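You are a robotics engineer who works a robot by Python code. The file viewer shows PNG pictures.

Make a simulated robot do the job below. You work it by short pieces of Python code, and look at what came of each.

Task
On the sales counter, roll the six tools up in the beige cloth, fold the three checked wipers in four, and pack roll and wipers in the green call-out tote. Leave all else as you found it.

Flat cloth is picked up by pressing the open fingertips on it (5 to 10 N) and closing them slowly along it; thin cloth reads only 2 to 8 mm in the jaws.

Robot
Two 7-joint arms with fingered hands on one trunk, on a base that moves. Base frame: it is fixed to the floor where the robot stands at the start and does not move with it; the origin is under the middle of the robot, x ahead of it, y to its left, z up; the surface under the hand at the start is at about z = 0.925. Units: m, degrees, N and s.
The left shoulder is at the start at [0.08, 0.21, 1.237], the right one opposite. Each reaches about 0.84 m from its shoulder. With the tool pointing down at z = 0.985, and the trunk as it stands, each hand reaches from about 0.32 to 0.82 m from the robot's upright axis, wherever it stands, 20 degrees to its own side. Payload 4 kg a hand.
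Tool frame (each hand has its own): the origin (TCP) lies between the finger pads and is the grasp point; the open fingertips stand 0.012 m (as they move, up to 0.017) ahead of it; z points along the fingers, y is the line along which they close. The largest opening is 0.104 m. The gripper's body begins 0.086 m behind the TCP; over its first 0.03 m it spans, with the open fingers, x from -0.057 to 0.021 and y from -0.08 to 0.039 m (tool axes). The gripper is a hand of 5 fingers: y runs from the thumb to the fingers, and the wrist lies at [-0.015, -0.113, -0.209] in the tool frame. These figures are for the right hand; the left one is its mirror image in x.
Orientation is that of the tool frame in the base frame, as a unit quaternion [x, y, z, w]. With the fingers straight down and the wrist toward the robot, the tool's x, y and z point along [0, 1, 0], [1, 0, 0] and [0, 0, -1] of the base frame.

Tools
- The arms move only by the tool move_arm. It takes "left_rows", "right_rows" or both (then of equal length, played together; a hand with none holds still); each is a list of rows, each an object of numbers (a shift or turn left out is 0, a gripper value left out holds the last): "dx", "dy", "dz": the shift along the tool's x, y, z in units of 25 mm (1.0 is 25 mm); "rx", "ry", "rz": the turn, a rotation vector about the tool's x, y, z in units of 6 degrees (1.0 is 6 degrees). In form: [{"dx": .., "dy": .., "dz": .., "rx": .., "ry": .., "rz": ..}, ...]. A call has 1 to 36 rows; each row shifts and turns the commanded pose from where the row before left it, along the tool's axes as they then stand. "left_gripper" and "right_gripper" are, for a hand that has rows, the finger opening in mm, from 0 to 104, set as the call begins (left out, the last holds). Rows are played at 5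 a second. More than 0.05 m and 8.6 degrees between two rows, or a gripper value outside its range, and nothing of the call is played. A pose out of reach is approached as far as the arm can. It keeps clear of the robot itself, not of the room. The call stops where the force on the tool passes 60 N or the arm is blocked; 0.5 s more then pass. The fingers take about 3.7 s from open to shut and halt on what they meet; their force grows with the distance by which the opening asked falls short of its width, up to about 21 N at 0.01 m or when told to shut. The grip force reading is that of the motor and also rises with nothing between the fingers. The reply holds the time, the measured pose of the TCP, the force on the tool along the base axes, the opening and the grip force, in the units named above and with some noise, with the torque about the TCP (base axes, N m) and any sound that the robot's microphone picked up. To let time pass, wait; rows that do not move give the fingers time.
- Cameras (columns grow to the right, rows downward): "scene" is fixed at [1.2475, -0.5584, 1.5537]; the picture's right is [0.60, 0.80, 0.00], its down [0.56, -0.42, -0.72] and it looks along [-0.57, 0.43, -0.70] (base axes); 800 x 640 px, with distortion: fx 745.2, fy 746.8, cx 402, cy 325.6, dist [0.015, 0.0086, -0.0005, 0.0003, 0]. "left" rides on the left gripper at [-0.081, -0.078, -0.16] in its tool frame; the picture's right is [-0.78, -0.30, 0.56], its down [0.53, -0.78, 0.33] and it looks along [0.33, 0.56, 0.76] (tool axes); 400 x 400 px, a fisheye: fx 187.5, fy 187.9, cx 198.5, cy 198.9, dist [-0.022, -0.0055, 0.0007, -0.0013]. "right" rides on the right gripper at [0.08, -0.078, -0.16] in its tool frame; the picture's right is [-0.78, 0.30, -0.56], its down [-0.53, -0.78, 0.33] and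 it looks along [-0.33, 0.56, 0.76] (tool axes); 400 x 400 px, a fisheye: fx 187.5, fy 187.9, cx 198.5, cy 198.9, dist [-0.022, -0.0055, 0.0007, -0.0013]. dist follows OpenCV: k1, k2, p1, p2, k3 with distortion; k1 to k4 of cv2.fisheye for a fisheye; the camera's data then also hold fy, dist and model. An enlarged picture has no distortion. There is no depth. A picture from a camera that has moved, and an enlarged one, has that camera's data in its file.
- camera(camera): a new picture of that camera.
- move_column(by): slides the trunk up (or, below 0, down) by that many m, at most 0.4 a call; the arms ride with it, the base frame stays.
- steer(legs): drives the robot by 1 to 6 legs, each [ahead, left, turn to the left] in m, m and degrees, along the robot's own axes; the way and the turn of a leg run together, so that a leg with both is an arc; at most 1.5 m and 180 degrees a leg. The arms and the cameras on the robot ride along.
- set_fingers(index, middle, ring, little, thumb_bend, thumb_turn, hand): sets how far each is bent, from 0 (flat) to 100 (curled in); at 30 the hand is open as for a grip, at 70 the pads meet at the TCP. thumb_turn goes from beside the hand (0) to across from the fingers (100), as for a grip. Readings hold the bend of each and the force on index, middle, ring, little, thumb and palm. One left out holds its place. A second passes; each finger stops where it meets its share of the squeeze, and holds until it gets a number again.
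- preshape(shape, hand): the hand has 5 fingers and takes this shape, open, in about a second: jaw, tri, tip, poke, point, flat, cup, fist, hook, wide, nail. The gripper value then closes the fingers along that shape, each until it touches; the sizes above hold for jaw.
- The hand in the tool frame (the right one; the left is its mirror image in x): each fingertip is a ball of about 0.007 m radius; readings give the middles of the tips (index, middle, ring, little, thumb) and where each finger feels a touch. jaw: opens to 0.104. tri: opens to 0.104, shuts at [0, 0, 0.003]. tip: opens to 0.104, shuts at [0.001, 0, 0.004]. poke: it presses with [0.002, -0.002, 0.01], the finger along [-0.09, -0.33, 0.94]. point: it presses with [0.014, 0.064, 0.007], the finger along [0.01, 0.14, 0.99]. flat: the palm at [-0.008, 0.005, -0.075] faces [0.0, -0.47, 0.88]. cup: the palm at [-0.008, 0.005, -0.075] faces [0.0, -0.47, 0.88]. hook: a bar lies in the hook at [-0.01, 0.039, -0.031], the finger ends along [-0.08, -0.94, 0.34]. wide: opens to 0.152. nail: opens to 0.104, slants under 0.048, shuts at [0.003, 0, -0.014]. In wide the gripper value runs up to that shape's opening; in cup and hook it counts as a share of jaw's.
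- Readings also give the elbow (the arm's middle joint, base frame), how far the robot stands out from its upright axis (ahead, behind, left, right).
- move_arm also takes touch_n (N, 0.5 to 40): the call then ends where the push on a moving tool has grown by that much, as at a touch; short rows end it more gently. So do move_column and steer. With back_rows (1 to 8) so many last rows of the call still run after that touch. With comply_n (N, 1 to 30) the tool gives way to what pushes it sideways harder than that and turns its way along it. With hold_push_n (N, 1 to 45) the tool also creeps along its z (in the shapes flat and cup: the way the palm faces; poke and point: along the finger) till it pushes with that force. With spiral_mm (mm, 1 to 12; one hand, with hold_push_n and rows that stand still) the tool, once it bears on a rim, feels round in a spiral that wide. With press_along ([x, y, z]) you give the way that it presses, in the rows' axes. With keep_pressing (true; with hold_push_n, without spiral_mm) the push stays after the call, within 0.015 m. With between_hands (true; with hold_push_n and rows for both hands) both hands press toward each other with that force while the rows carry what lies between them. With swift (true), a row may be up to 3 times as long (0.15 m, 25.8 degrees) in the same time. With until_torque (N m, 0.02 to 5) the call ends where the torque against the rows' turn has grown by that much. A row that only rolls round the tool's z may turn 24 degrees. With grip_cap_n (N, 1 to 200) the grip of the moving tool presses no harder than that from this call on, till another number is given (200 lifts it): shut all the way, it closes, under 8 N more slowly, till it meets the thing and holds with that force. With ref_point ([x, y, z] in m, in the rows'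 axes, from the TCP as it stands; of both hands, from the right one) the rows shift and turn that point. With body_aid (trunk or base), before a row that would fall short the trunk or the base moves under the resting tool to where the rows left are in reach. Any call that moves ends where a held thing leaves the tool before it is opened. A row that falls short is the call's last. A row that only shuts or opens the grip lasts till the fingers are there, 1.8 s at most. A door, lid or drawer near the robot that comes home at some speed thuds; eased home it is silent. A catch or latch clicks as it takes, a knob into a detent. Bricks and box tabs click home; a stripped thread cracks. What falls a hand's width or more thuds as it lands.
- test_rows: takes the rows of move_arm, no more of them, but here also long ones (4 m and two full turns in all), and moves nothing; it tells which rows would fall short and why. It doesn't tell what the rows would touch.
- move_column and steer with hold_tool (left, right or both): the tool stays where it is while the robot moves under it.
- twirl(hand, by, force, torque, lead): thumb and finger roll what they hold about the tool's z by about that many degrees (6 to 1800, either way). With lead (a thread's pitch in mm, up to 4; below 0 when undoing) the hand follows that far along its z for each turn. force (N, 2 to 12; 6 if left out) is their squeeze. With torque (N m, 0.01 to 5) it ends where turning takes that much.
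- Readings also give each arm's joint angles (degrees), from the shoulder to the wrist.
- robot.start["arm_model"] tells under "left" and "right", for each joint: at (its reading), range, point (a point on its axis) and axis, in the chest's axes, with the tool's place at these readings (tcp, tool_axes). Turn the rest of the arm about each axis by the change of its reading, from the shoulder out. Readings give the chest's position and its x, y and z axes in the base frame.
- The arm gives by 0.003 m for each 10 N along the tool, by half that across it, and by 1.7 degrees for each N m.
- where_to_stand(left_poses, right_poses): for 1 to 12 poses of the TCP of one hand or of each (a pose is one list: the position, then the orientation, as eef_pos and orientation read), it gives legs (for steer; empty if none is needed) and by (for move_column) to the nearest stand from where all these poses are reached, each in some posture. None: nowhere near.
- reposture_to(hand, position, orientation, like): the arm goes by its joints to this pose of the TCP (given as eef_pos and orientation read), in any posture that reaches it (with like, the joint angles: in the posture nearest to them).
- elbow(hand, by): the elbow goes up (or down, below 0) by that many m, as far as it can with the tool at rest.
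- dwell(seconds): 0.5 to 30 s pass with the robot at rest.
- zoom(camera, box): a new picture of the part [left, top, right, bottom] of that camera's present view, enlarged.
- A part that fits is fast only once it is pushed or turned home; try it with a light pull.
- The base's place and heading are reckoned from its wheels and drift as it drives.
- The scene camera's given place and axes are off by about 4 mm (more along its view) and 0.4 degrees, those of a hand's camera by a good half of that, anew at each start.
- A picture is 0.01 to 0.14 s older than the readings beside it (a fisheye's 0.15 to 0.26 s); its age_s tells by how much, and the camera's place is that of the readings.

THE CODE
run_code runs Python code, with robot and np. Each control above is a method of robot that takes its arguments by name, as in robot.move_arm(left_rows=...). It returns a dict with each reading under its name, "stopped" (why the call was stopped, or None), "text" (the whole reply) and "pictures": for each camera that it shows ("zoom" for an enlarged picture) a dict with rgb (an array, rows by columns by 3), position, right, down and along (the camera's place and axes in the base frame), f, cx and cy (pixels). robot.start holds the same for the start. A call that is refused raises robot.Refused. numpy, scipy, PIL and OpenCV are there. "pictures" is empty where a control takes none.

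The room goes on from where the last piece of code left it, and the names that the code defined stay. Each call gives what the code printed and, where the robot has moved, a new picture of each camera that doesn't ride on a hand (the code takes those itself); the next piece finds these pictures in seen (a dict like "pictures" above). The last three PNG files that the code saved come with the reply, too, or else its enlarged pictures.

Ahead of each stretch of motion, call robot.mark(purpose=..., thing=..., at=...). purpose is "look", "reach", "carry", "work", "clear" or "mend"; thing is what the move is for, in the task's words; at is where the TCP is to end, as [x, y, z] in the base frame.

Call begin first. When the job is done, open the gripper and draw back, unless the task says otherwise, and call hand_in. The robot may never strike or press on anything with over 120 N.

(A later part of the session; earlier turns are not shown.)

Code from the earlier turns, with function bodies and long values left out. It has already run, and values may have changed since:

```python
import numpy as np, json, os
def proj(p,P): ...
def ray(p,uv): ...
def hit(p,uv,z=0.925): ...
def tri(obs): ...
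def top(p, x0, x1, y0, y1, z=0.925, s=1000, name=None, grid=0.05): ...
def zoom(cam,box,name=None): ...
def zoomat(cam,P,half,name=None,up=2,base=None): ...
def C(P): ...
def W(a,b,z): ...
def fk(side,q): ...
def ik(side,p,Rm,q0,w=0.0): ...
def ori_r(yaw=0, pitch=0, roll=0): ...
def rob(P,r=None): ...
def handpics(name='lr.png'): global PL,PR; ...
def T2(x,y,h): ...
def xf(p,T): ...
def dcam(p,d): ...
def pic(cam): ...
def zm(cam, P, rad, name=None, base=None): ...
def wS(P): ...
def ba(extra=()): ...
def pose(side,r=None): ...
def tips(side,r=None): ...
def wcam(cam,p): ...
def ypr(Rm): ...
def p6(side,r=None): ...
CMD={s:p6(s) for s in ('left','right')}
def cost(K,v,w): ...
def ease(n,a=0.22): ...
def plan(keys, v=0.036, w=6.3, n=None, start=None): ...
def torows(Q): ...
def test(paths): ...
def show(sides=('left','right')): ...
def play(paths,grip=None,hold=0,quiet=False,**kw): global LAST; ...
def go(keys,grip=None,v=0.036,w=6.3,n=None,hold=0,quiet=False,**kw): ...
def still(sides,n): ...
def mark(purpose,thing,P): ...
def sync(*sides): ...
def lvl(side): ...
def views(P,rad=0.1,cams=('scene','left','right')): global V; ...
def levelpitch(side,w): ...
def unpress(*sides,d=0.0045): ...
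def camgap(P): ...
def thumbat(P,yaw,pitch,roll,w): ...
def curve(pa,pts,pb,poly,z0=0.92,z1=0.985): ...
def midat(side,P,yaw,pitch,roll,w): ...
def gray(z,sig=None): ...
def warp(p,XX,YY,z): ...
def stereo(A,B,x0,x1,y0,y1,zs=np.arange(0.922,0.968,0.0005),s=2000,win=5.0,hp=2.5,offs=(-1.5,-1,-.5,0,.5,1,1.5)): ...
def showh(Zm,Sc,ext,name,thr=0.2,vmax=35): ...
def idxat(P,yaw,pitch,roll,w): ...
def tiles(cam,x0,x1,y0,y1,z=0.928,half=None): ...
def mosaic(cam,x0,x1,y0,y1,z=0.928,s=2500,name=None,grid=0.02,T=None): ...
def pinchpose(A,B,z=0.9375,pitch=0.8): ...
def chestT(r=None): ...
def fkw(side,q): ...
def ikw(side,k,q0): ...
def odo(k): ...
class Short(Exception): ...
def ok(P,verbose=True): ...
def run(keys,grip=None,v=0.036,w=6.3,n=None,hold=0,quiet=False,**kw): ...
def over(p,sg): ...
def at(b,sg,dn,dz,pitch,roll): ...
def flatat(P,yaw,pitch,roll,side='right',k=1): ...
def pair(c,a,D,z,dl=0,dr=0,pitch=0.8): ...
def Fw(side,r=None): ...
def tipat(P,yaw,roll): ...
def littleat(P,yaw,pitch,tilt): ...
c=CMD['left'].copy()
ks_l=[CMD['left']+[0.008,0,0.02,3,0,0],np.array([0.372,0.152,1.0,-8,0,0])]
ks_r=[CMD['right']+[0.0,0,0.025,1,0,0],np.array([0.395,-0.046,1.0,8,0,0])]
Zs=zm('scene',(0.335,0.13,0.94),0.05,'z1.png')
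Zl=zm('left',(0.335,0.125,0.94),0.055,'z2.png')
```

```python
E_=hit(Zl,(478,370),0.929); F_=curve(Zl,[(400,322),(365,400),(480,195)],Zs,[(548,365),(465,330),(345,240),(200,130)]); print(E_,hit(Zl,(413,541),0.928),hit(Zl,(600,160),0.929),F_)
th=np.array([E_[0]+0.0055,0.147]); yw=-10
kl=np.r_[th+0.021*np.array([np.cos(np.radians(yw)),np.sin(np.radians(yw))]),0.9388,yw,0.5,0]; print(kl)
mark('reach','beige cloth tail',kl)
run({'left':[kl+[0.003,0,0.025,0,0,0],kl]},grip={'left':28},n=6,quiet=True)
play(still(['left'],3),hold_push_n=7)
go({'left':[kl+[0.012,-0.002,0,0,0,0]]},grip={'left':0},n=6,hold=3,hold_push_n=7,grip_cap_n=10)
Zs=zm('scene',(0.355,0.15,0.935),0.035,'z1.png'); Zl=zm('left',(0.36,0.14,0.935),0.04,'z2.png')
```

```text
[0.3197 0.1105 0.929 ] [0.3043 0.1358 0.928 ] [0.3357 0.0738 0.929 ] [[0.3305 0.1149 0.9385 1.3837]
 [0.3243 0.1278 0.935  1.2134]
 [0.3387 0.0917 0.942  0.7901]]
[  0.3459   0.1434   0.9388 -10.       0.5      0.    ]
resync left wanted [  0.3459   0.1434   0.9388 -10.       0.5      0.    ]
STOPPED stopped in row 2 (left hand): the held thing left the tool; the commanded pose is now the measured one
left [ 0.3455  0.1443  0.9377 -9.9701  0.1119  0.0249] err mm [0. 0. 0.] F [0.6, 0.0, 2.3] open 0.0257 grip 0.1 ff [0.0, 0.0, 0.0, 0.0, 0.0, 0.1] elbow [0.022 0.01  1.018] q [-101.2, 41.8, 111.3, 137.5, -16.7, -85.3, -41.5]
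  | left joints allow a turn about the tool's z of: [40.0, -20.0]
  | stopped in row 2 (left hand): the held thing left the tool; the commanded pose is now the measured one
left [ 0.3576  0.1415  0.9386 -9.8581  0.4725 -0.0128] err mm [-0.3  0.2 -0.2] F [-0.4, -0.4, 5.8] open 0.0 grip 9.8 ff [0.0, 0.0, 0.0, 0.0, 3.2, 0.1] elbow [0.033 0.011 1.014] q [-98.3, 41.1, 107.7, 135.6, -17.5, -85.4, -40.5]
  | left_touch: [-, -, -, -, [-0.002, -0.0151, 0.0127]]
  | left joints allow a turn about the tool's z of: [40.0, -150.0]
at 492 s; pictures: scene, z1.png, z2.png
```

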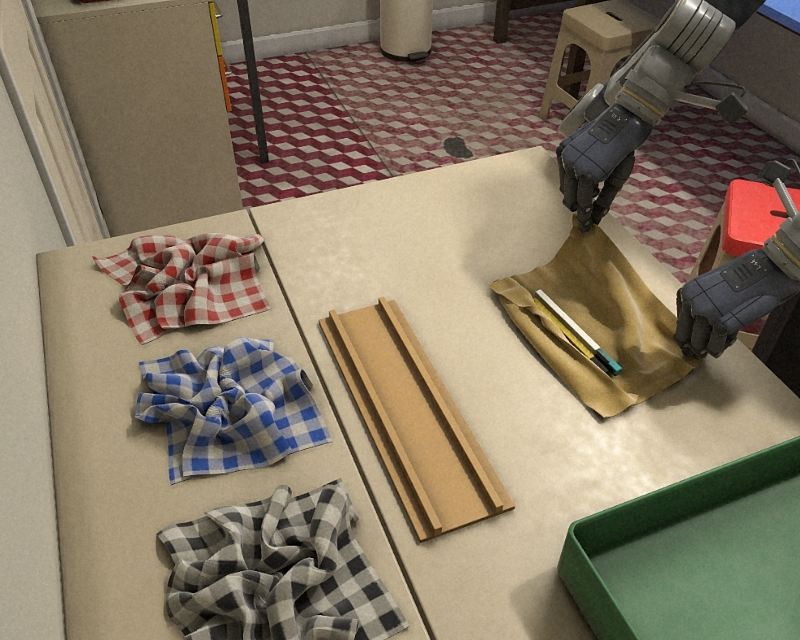

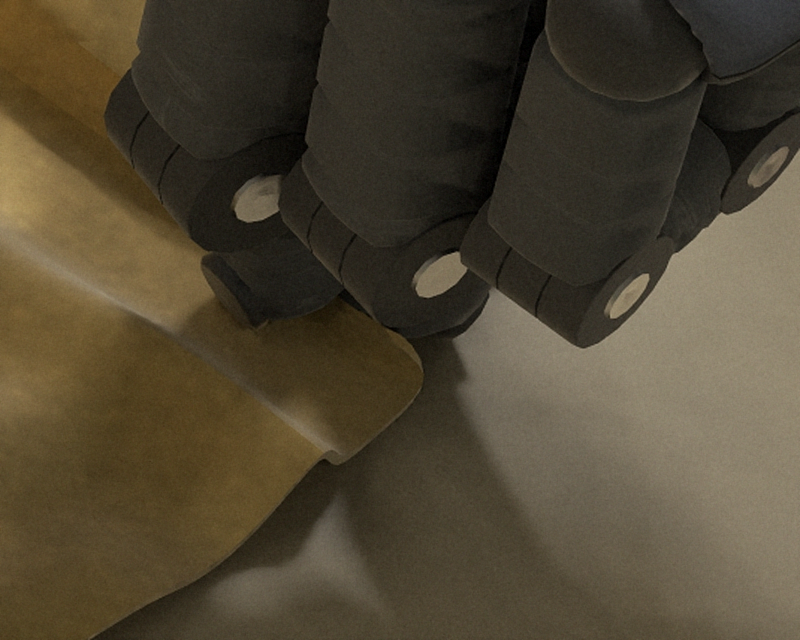

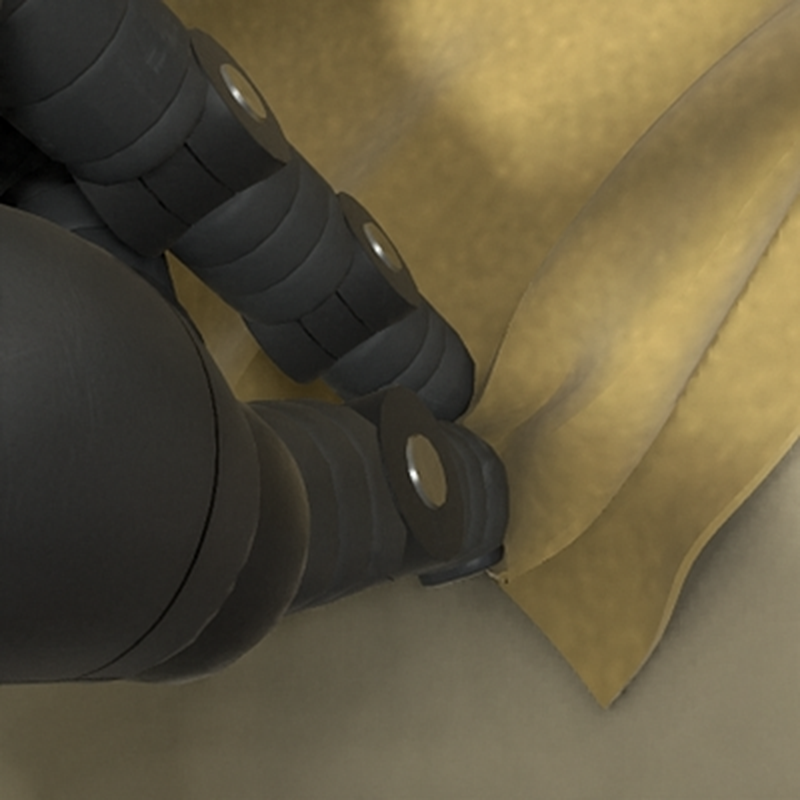

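```python
unpress('left',d=0.002)
run({'left':[CMD['left']+[0.004,0,0.015,0,0,0],CMD['left']+[0.016,0,0.045,2,0,0]]},n=5,hold=1)
Zs=zm('scene',(0.37,0.12,0.96),0.07,'z1.png'); Zl=zm('left',(0.36,0.12,0.96),0.05,'z2.png'); Zr_=zm('right',(0.36,0.11,0.96),0.055,'z3.png')
```

```text
left [ 0.3734  0.1416  0.9821 -8.0818  0.4488  0.0921] err mm [-0.2  0.   0.5] F [-0.7, 2.5, 0.3] open 0.0 grip 9.9 ff [0.0, 0.1, 0.0, 0.1, 0.0, 0.1] elbow [0.084 0.003 1.016] q [-83.5, 43.0, 87.0, 135.9, -27.6, -95.6, -38.8]
  | left joints allow a turn about the tool's z of: [30.0, -150.0]
at 494 s; pictures: scene, z1.png, z2.png, z3.png
```

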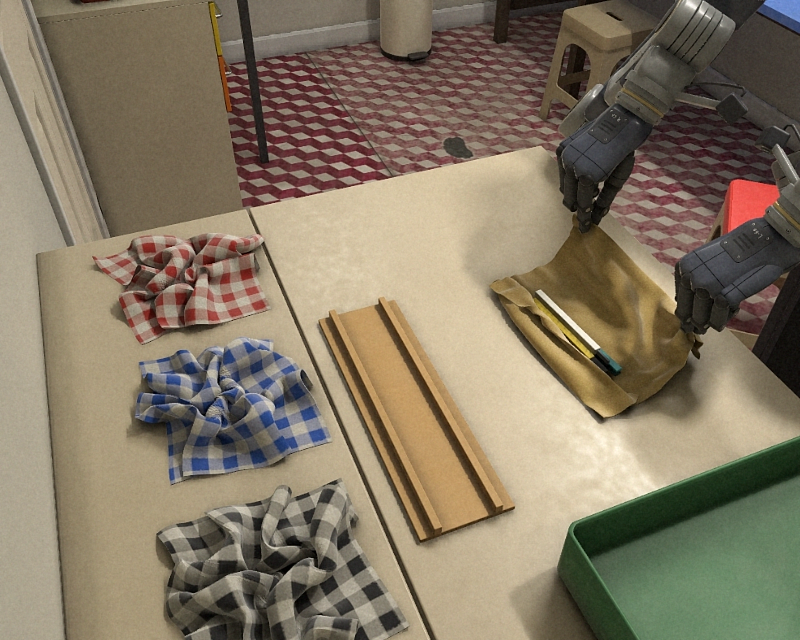

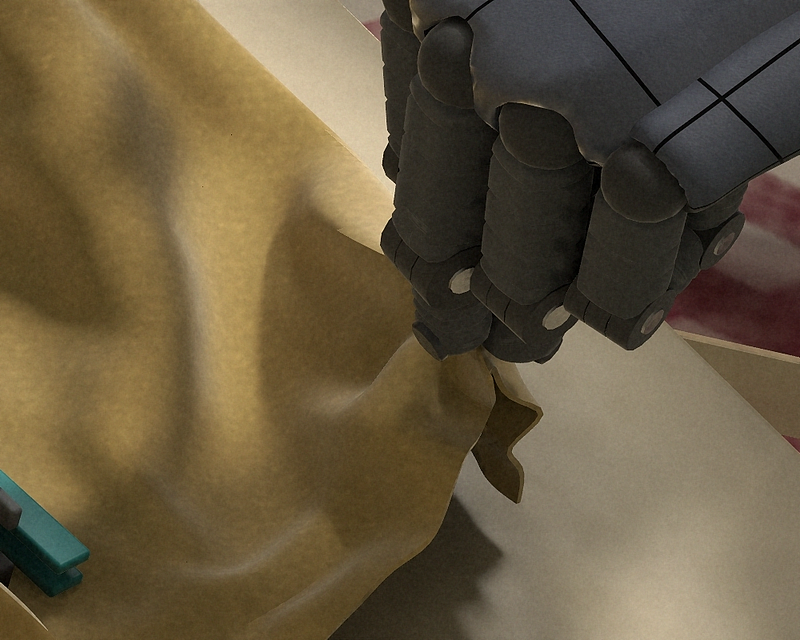

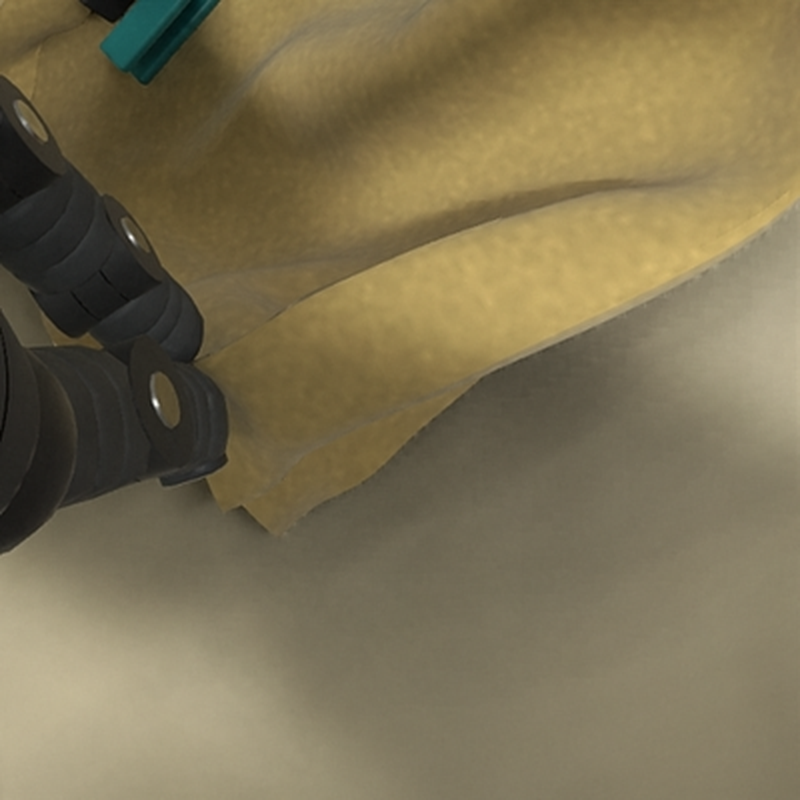

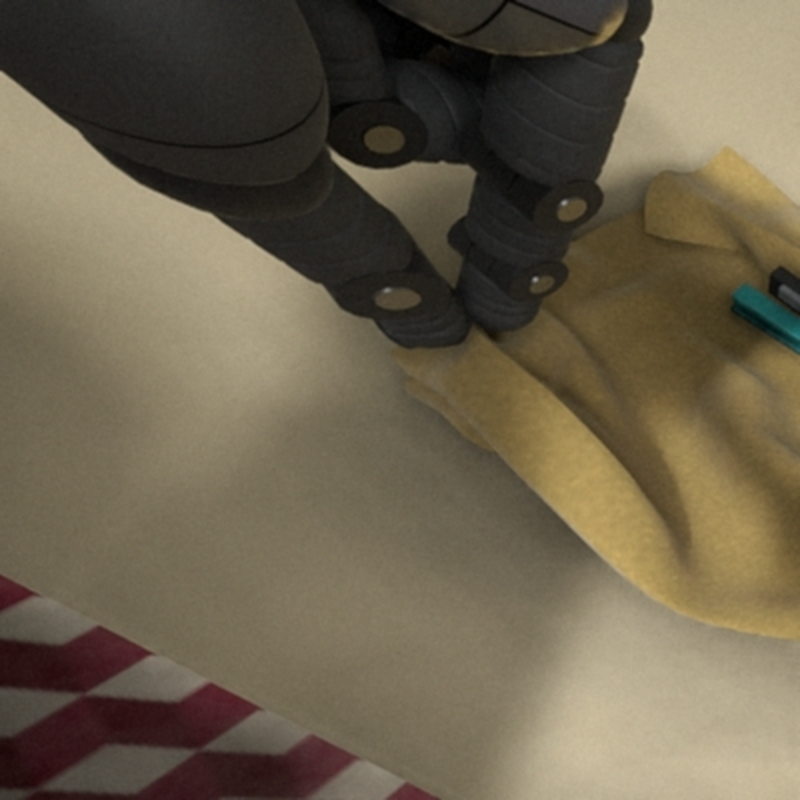

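```python
ks_l=[np.array([0.395,0.155,1.002,-4,0,0]),np.array([0.425,0.163,1.018,0,0,0]),np.array([0.455,0.166,1.022,2,0,0])]
ks_r=[np.array([0.415,-0.045,1.02,9,0,0]),np.array([0.45,-0.043,1.038,10,0,0]),np.array([0.483,-0.042,1.042,12,0,0])]
mark('work','roll the tools up in the beige cloth',ks_r[-1])
run({'left':ks_l,'right':ks_r},n=8,hold=1)
Zs=zm('scene',(0.48,0.06,0.965),0.11,'z1.png'); Zs2=zm('scene',(0.47,0.16,0.96),0.055,'z2.png'); Zr_=zm('right',(0.47,0.02,0.96),0.07,'z3.png')
```

```text
left [0.4552 0.1652 1.0223 1.7739 0.0872 0.241 ] err mm [ 0.2 -0.8  0.3] F [0.2, 1.9, 0.0] open 0.0 grip 9.9 ff [0.0, 0.0, 0.0, 0.0, 0.0, 0.0] elbow [ 0.182 -0.009  1.055] q [-60.5, 54.3, 67.5, 121.2, -40.9, -95.2, -35.0]
right [ 0.4825 -0.0422  1.0407 11.7779 -0.0166  0.5725] err mm [-0.5 -0.2 -1.3] F [0.3, 0.6, -0.7] open 0.0 grip 10.2 ff [0.1, 0.0, 0.1, 0.0, 0.0, 0.0] elbow [ 0.29  -0.269  1.03 ] q [11.2, 49.3, -45.6, 107.9, 21.1, -106.6, 35.3]
  | left joints allow a turn about the tool's z of: [140.0, -200.0]
  | right joints allow a turn about the tool's z of: [20.0, -200.0]
at 498 s; pictures: scene, z1.png, z2.png, z3.png
```

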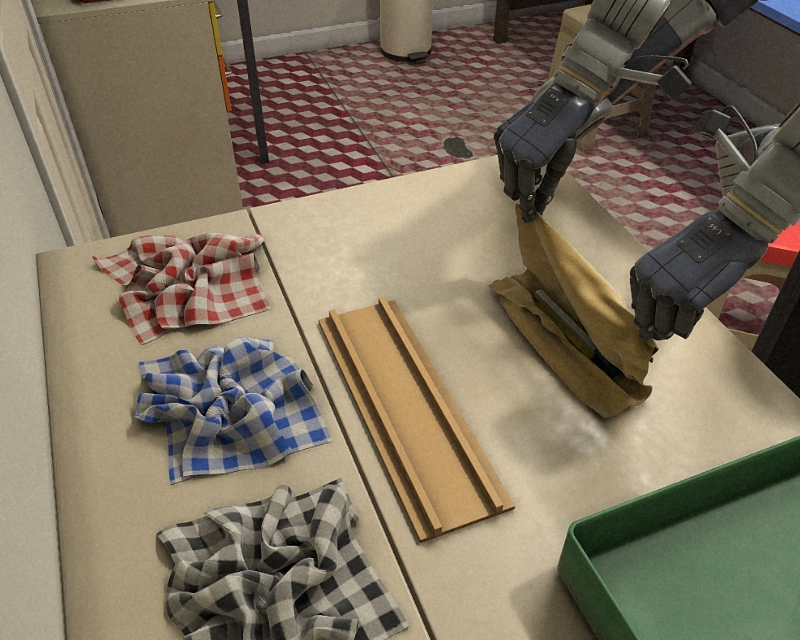

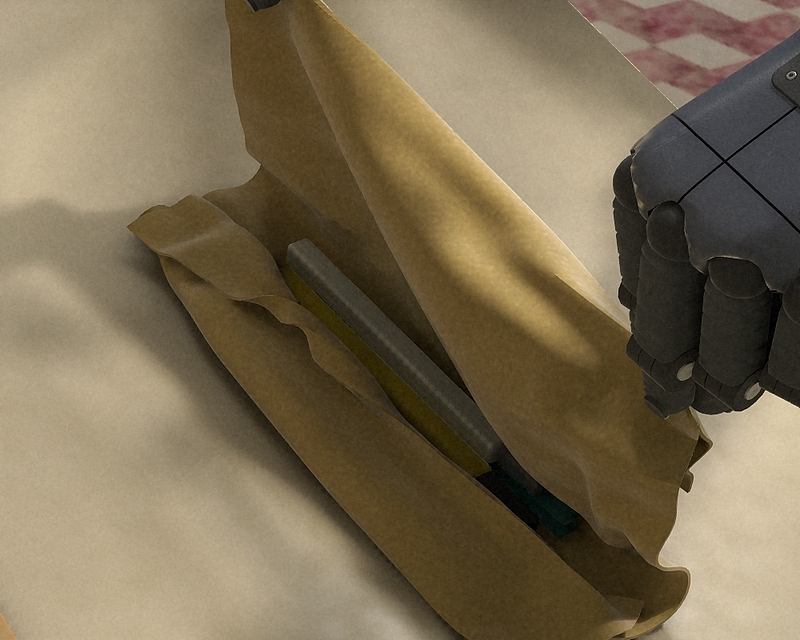

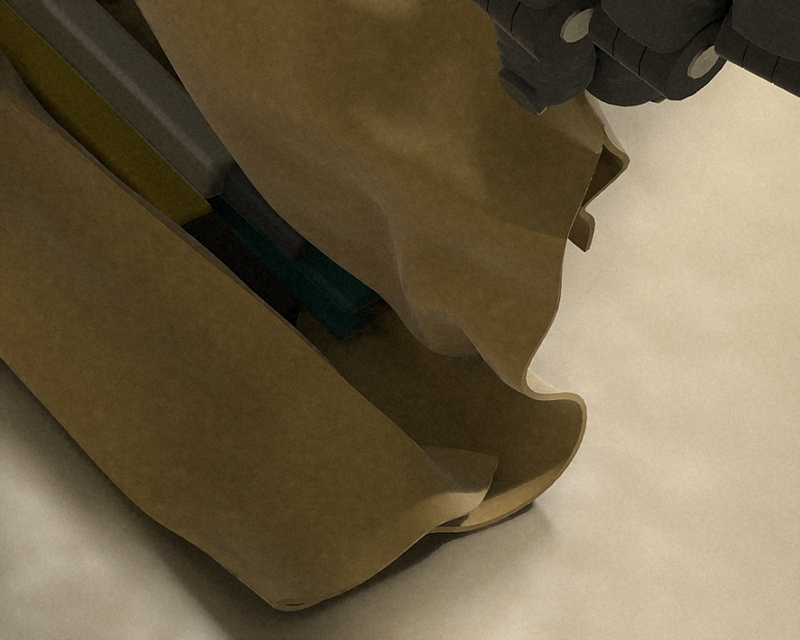

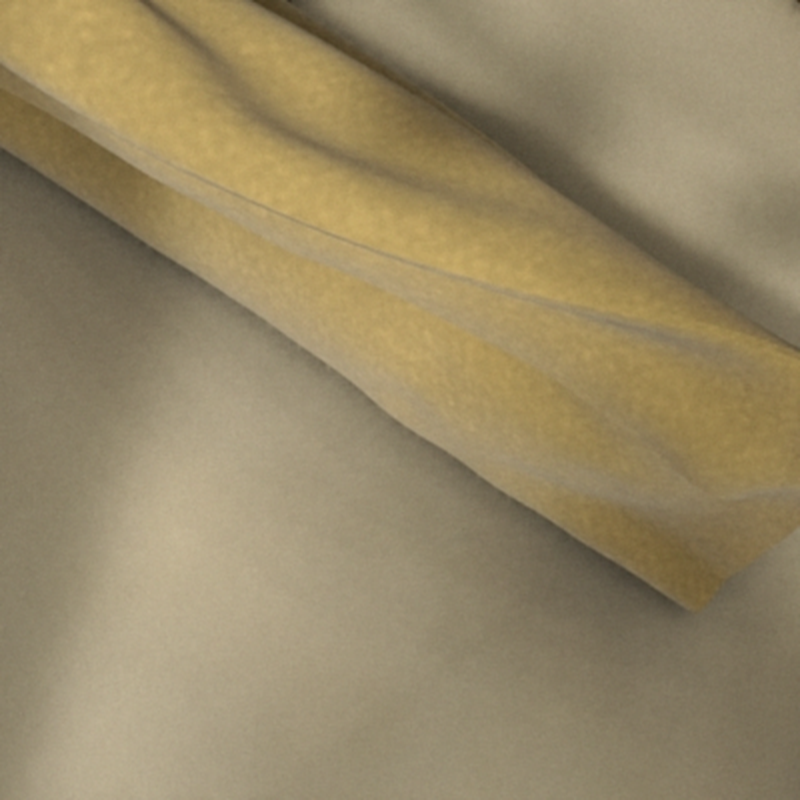

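```python
print([np.round(hit(Zr_,uv,0.935),3) for uv in [(700,610),(400,422),(0,150)]],hit(Zs2,(584,410),0.945))
kl=CMD['left']+[0.012,0.008,0.022,0,0,0]; kr=CMD['right']+[0.010,-0.004,0.024,0,0,0]
run({'left':[kl],'right':[kr]},n=5,hold=1)
Zs=zm('scene',(0.48,0.06,0.965),0.11,'z1.png'); Zs2=zm('scene',(0.47,0.16,0.96),0.055,'z2.png'); Zr_=zm('right',(0.47,0.02,0.96),0.07,'z3.png')
```

```text
[array([ 0.465, -0.061,  0.935]), array([0.456, 0.025, 0.935]), array([0.449, 0.12 , 0.935])] [0.4416 0.1778 0.945 ]
left [0.4678 0.173  1.0442 1.774  0.1005 0.1271] err mm [ 0.8 -1.   0.2] F [-1.3, 1.1, -1.0] open 0.0 grip 10.6 ff [0.0, 0.0, 0.0, 0.0, 0.1, 0.0] elbow [ 0.209 -0.012  1.076] q [-55.6, 59.4, 63.8, 118.7, -44.3, -97.3, -37.7]
right [ 0.4934 -0.0451  1.0645 11.7779 -0.0166  0.5725] err mm [ 0.4  0.9 -1.5] F [1.0, -0.6, -1.9] open 0.0 grip 9.7 ff [0.0, 0.1, 0.0, 0.0, 0.1, 0.0] elbow [ 0.308 -0.269  1.049] q [10.6, 54.3, -43.6, 105.6, 24.7, -108.3, 35.2]
  | left joints allow a turn about the tool's z of: [140.0, -190.0]
  | right joints allow a turn about the tool's z of: [140.0, -190.0]
at 504 s; pictures: scene, z1.png, z2.png, z3.png
```

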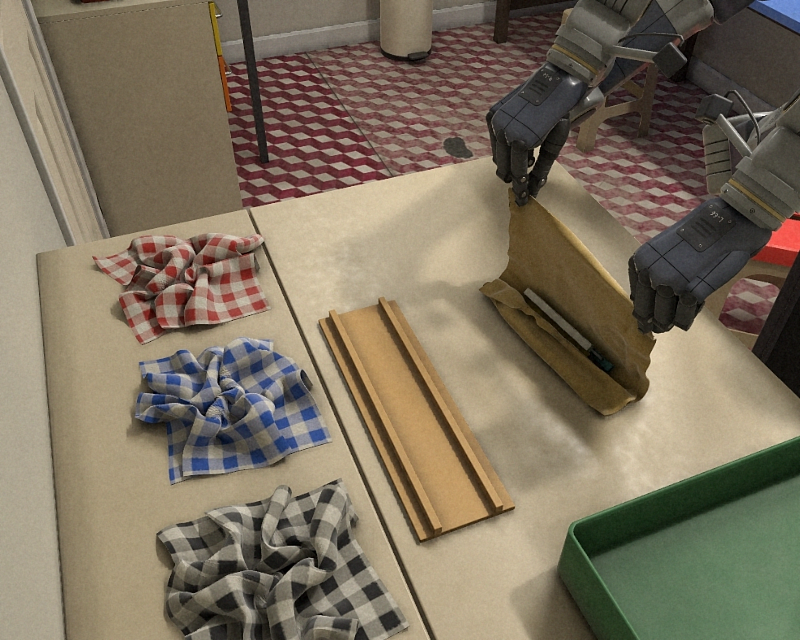

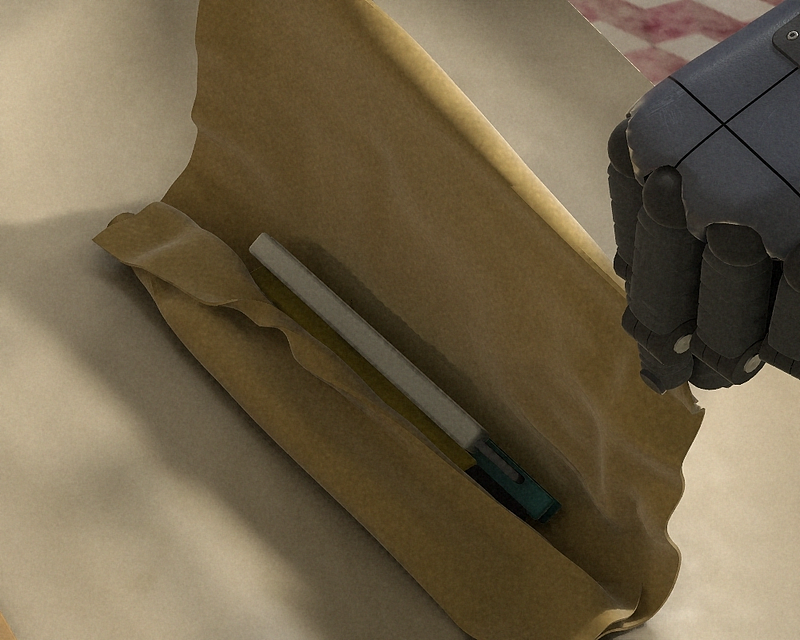

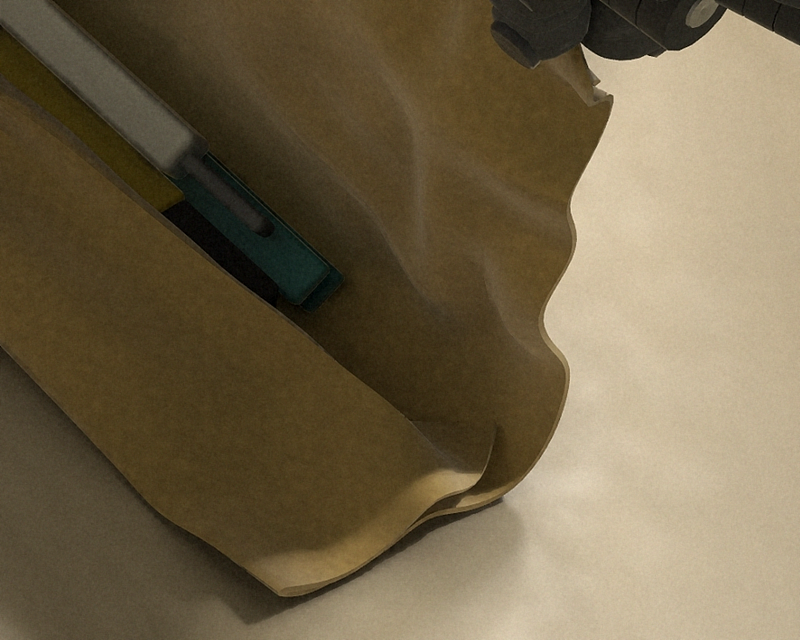

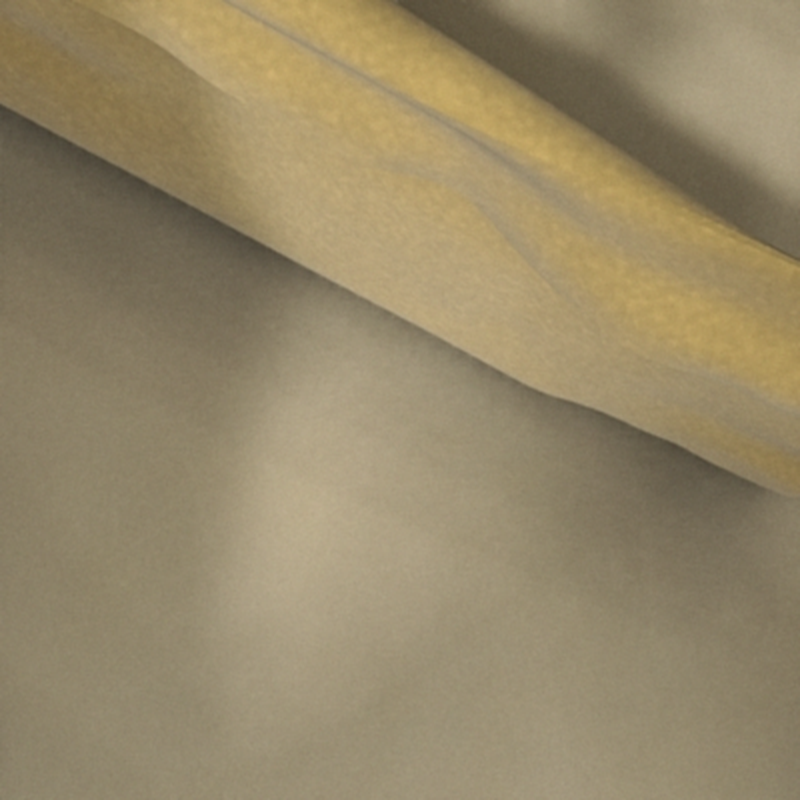

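```python
def arc(cx,y,r,degs,yaw,dy=0): return [np.array([cx+r*np.cos(np.radians(a)),y+dy*(90-a)/90,0.955+r*np.sin(np.radians(a)),yaw,0,0]) for a in degs]
ks_l=arc(0.461,0.173,0.091,(60,35,10),2,0.010)+[np.array([0.546,0.184,0.947,2,0,0])]
ks_r=arc(0.492,-0.045,0.109,(60,35,10),12,0.012)+[np.array([0.594,-0.032,0.947,12,0,0])]
mark('work','roll the tools up in the beige cloth',ks_r[-1])
run({'left':ks_l,'right':ks_r},n=12,hold=1)
Zs=zm('scene',(0.52,0.07,0.94),0.11,'z1.png'); Zl=zm('left',(0.50,0.14,0.94),0.06,'z2.png'); Zr_=zm('right',(0.53,0.0,0.94),0.07,'z3.png')
```

```text
left [0.5467 0.1833 0.9469 1.7739 0.0872 0.241 ] err mm [ 0.7 -0.7 -0.1] F [-1.3, 0.4, -0.4] open 0.0 grip 10.4 ff [0.0, 0.0, 0.0, 0.0, 0.0, 0.1] elbow [0.213 0.018 1.045] q [-50.2, 51.4, 72.2, 99.3, -32.0, -78.2, -32.7]
right [ 0.5936 -0.0316  0.9444 11.7779 -0.0166  0.5725] err mm [-0.4  0.4 -2.6] F [1.3, -1.2, 0.5] open 0.0 grip 10.3 ff [0.0, 0.0, 0.1, 0.1, 0.0, 0.1] elbow [ 0.289 -0.262  1.026] q [9.3, 48.1, -47.2, 79.7, 18.6, -79.4, 28.5]
  | left joints allow a turn about the tool's z of: [160.0, -170.0]
  | right joints allow a turn about the tool's z of: [110.0, -110.0]
at 507 s; pictures: scene, z1.png, z2.png, z3.png
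```

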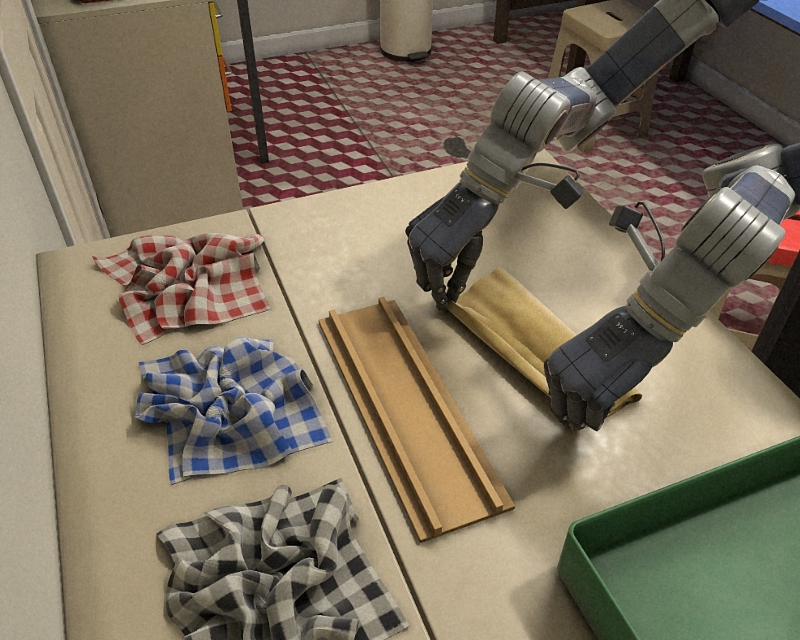

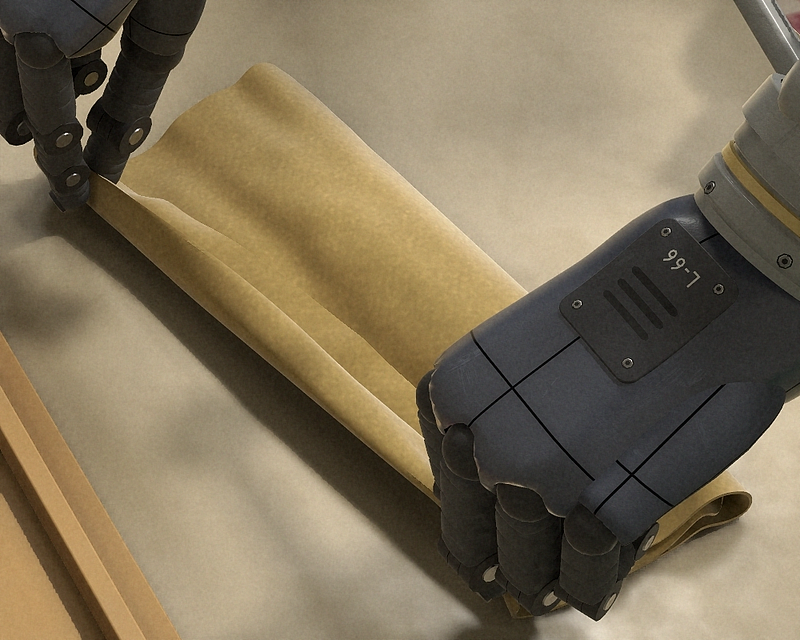

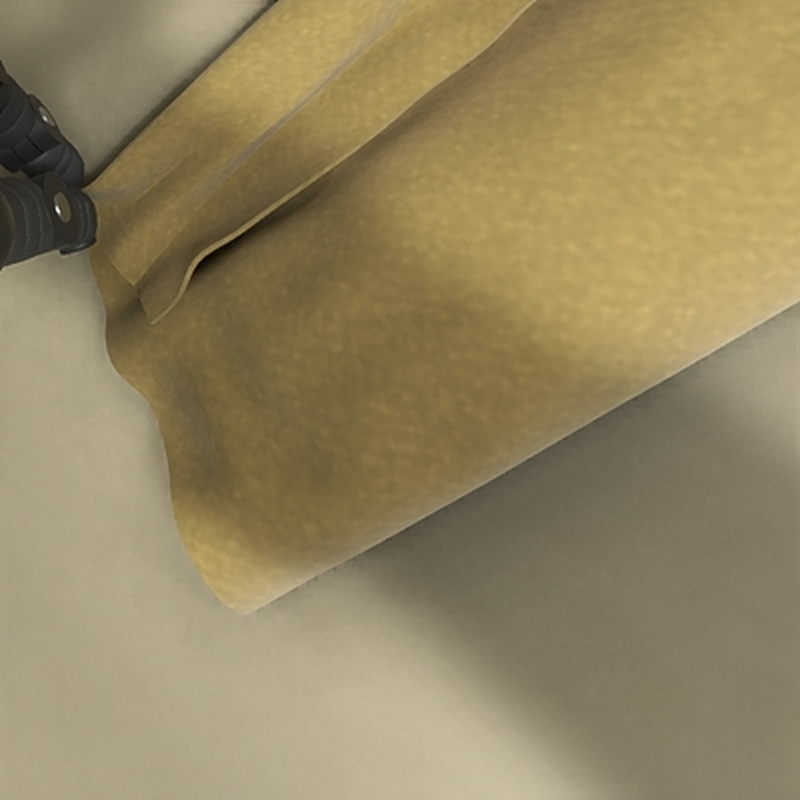

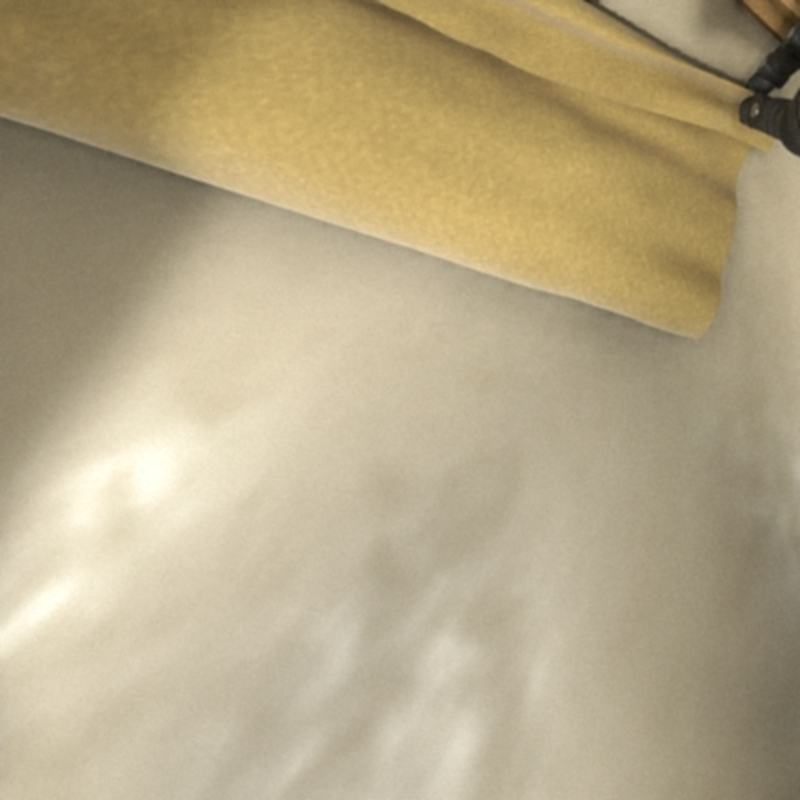

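```python
mark('reach','ends of the roll',(0.525,-0.045,0.975))
play(still(['left','right'],2),grip={'left':16,'right':16},quiet=True)
L0_,R0_=CMD['left'].copy(),CMD['right'].copy()
run({'left':[L0_+[0.001,0.004,0.022,0,0,0],np.array([0.485,0.172,0.985,3,0.5,0])],'right':[R0_+[0.001,0,0.022,0,0,0],np.array([0.53,-0.045,0.985,14,0.5,0])]},grip={'left':50,'right':50},n=7)
mosaic('scene',0.42,0.63,-0.10,0.21,z=0.935,s=3300,name='m.png')
Zs=zm('scene',(0.49,0.17,0.935),0.045,'z1.png')
A=zm('left',(0.51,0.06,0.935),0.08); B=zm('right',(0.51,0.06,0.935),0.08)
Zm,Sc,ext=stereo(A,B,0.44,0.60,-0.05,0.17); showh(Zm,Sc,ext,'z2.png')
```

```text
left [ 0.4856  0.1706  0.9853  2.9262  0.6961 -0.0411] err mm [ 0.6 -1.4  0.3] F [0.2, 0.6, 0.2] open 0.0495 grip 0.0 ff [0.0, 0.1, 0.0, 0.0, 0.0, 0.1] elbow [0.179 0.002 1.041] q [-59.6, 50.6, 72.4, 114.7, -35.2, -87.0, -32.0]
right [ 0.5299 -0.0453  0.9828 13.9535  0.5717  0.1203] err mm [-0.1 -0.3 -2.2] F [0.3, -0.7, 1.2] open 0.0497 grip 0.1 ff [0.1, 0.0, 0.0, 0.0, 0.0, 0.1] elbow [ 0.268 -0.275  1.011] q [13.9, 43.9, -47.7, 97.9, 18.1, -91.5, 27.8]
  | left joints allow a turn about the tool's z of: [50.0, -190.0]
  | right joints allow a turn about the tool's z of: [50.0, -150.0]
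offset -1.5 score 0.36725962
at 510 s; pictures: scene, m.png, z1.png, z2.png
```

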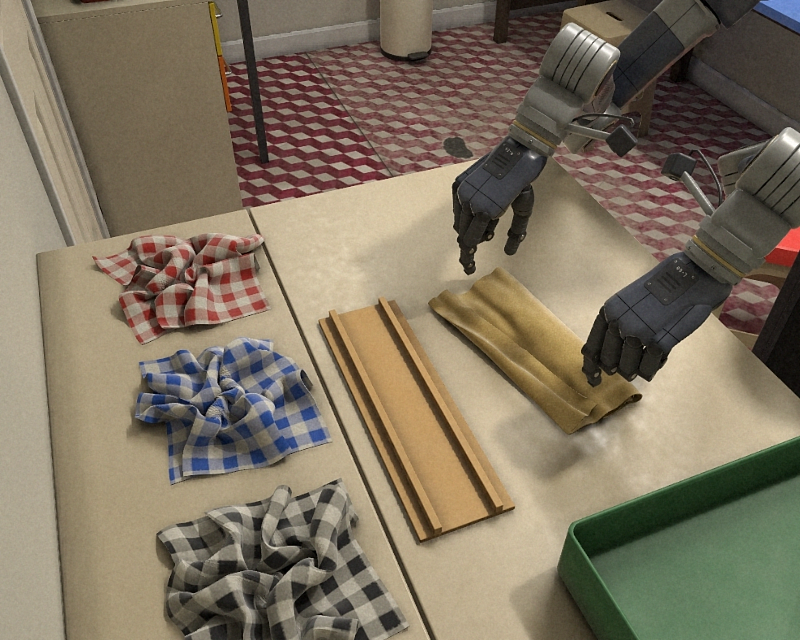

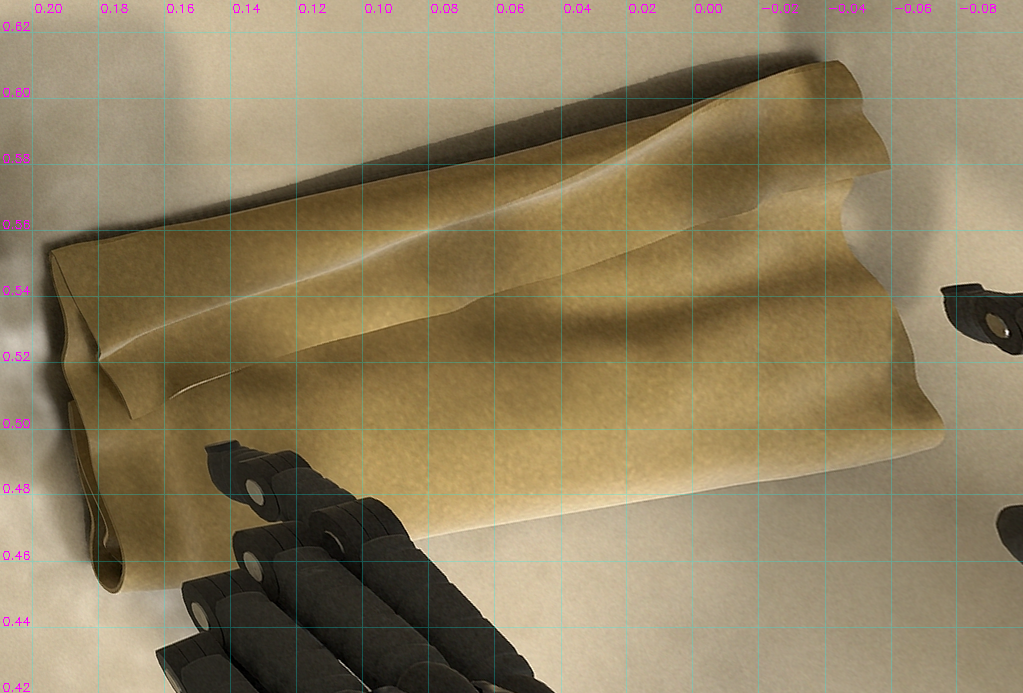

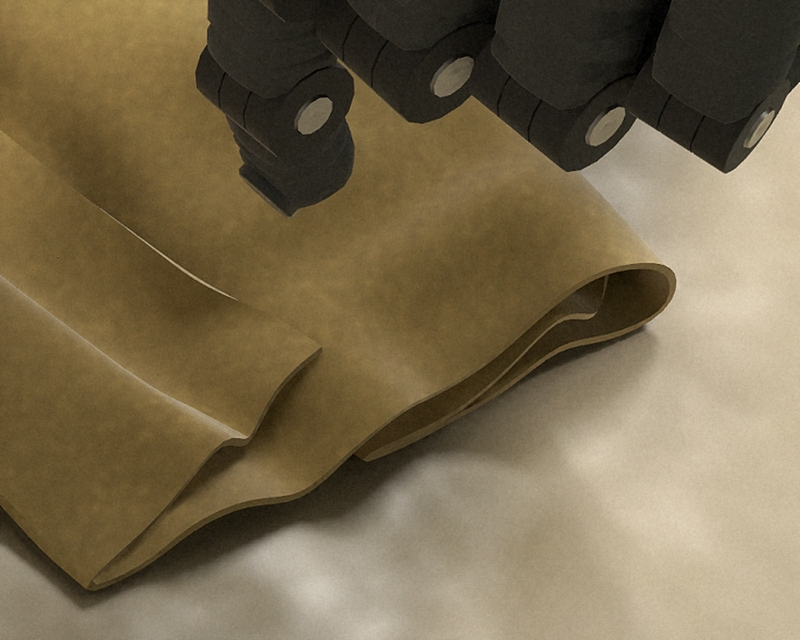

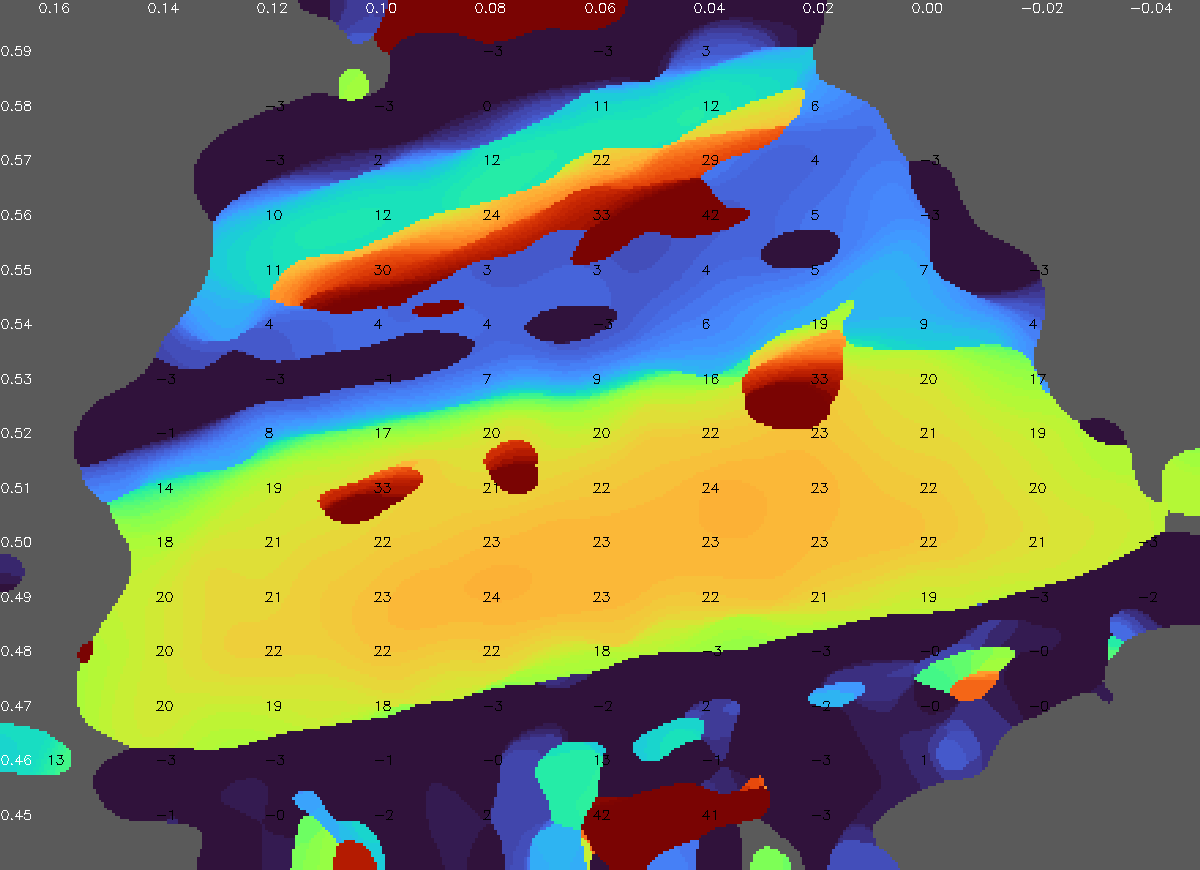

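```python
Zr_=zm('right',(0.535,-0.035,0.935),0.05,'z1.png'); Zl=zm('left',(0.49,0.165,0.935),0.05,'z2.png'); Zs=zm('scene',(0.54,-0.04,0.935),0.05,'z3.png')
```

```text
at 510 s; pictures: z1.png, z2.png, z3.png
```

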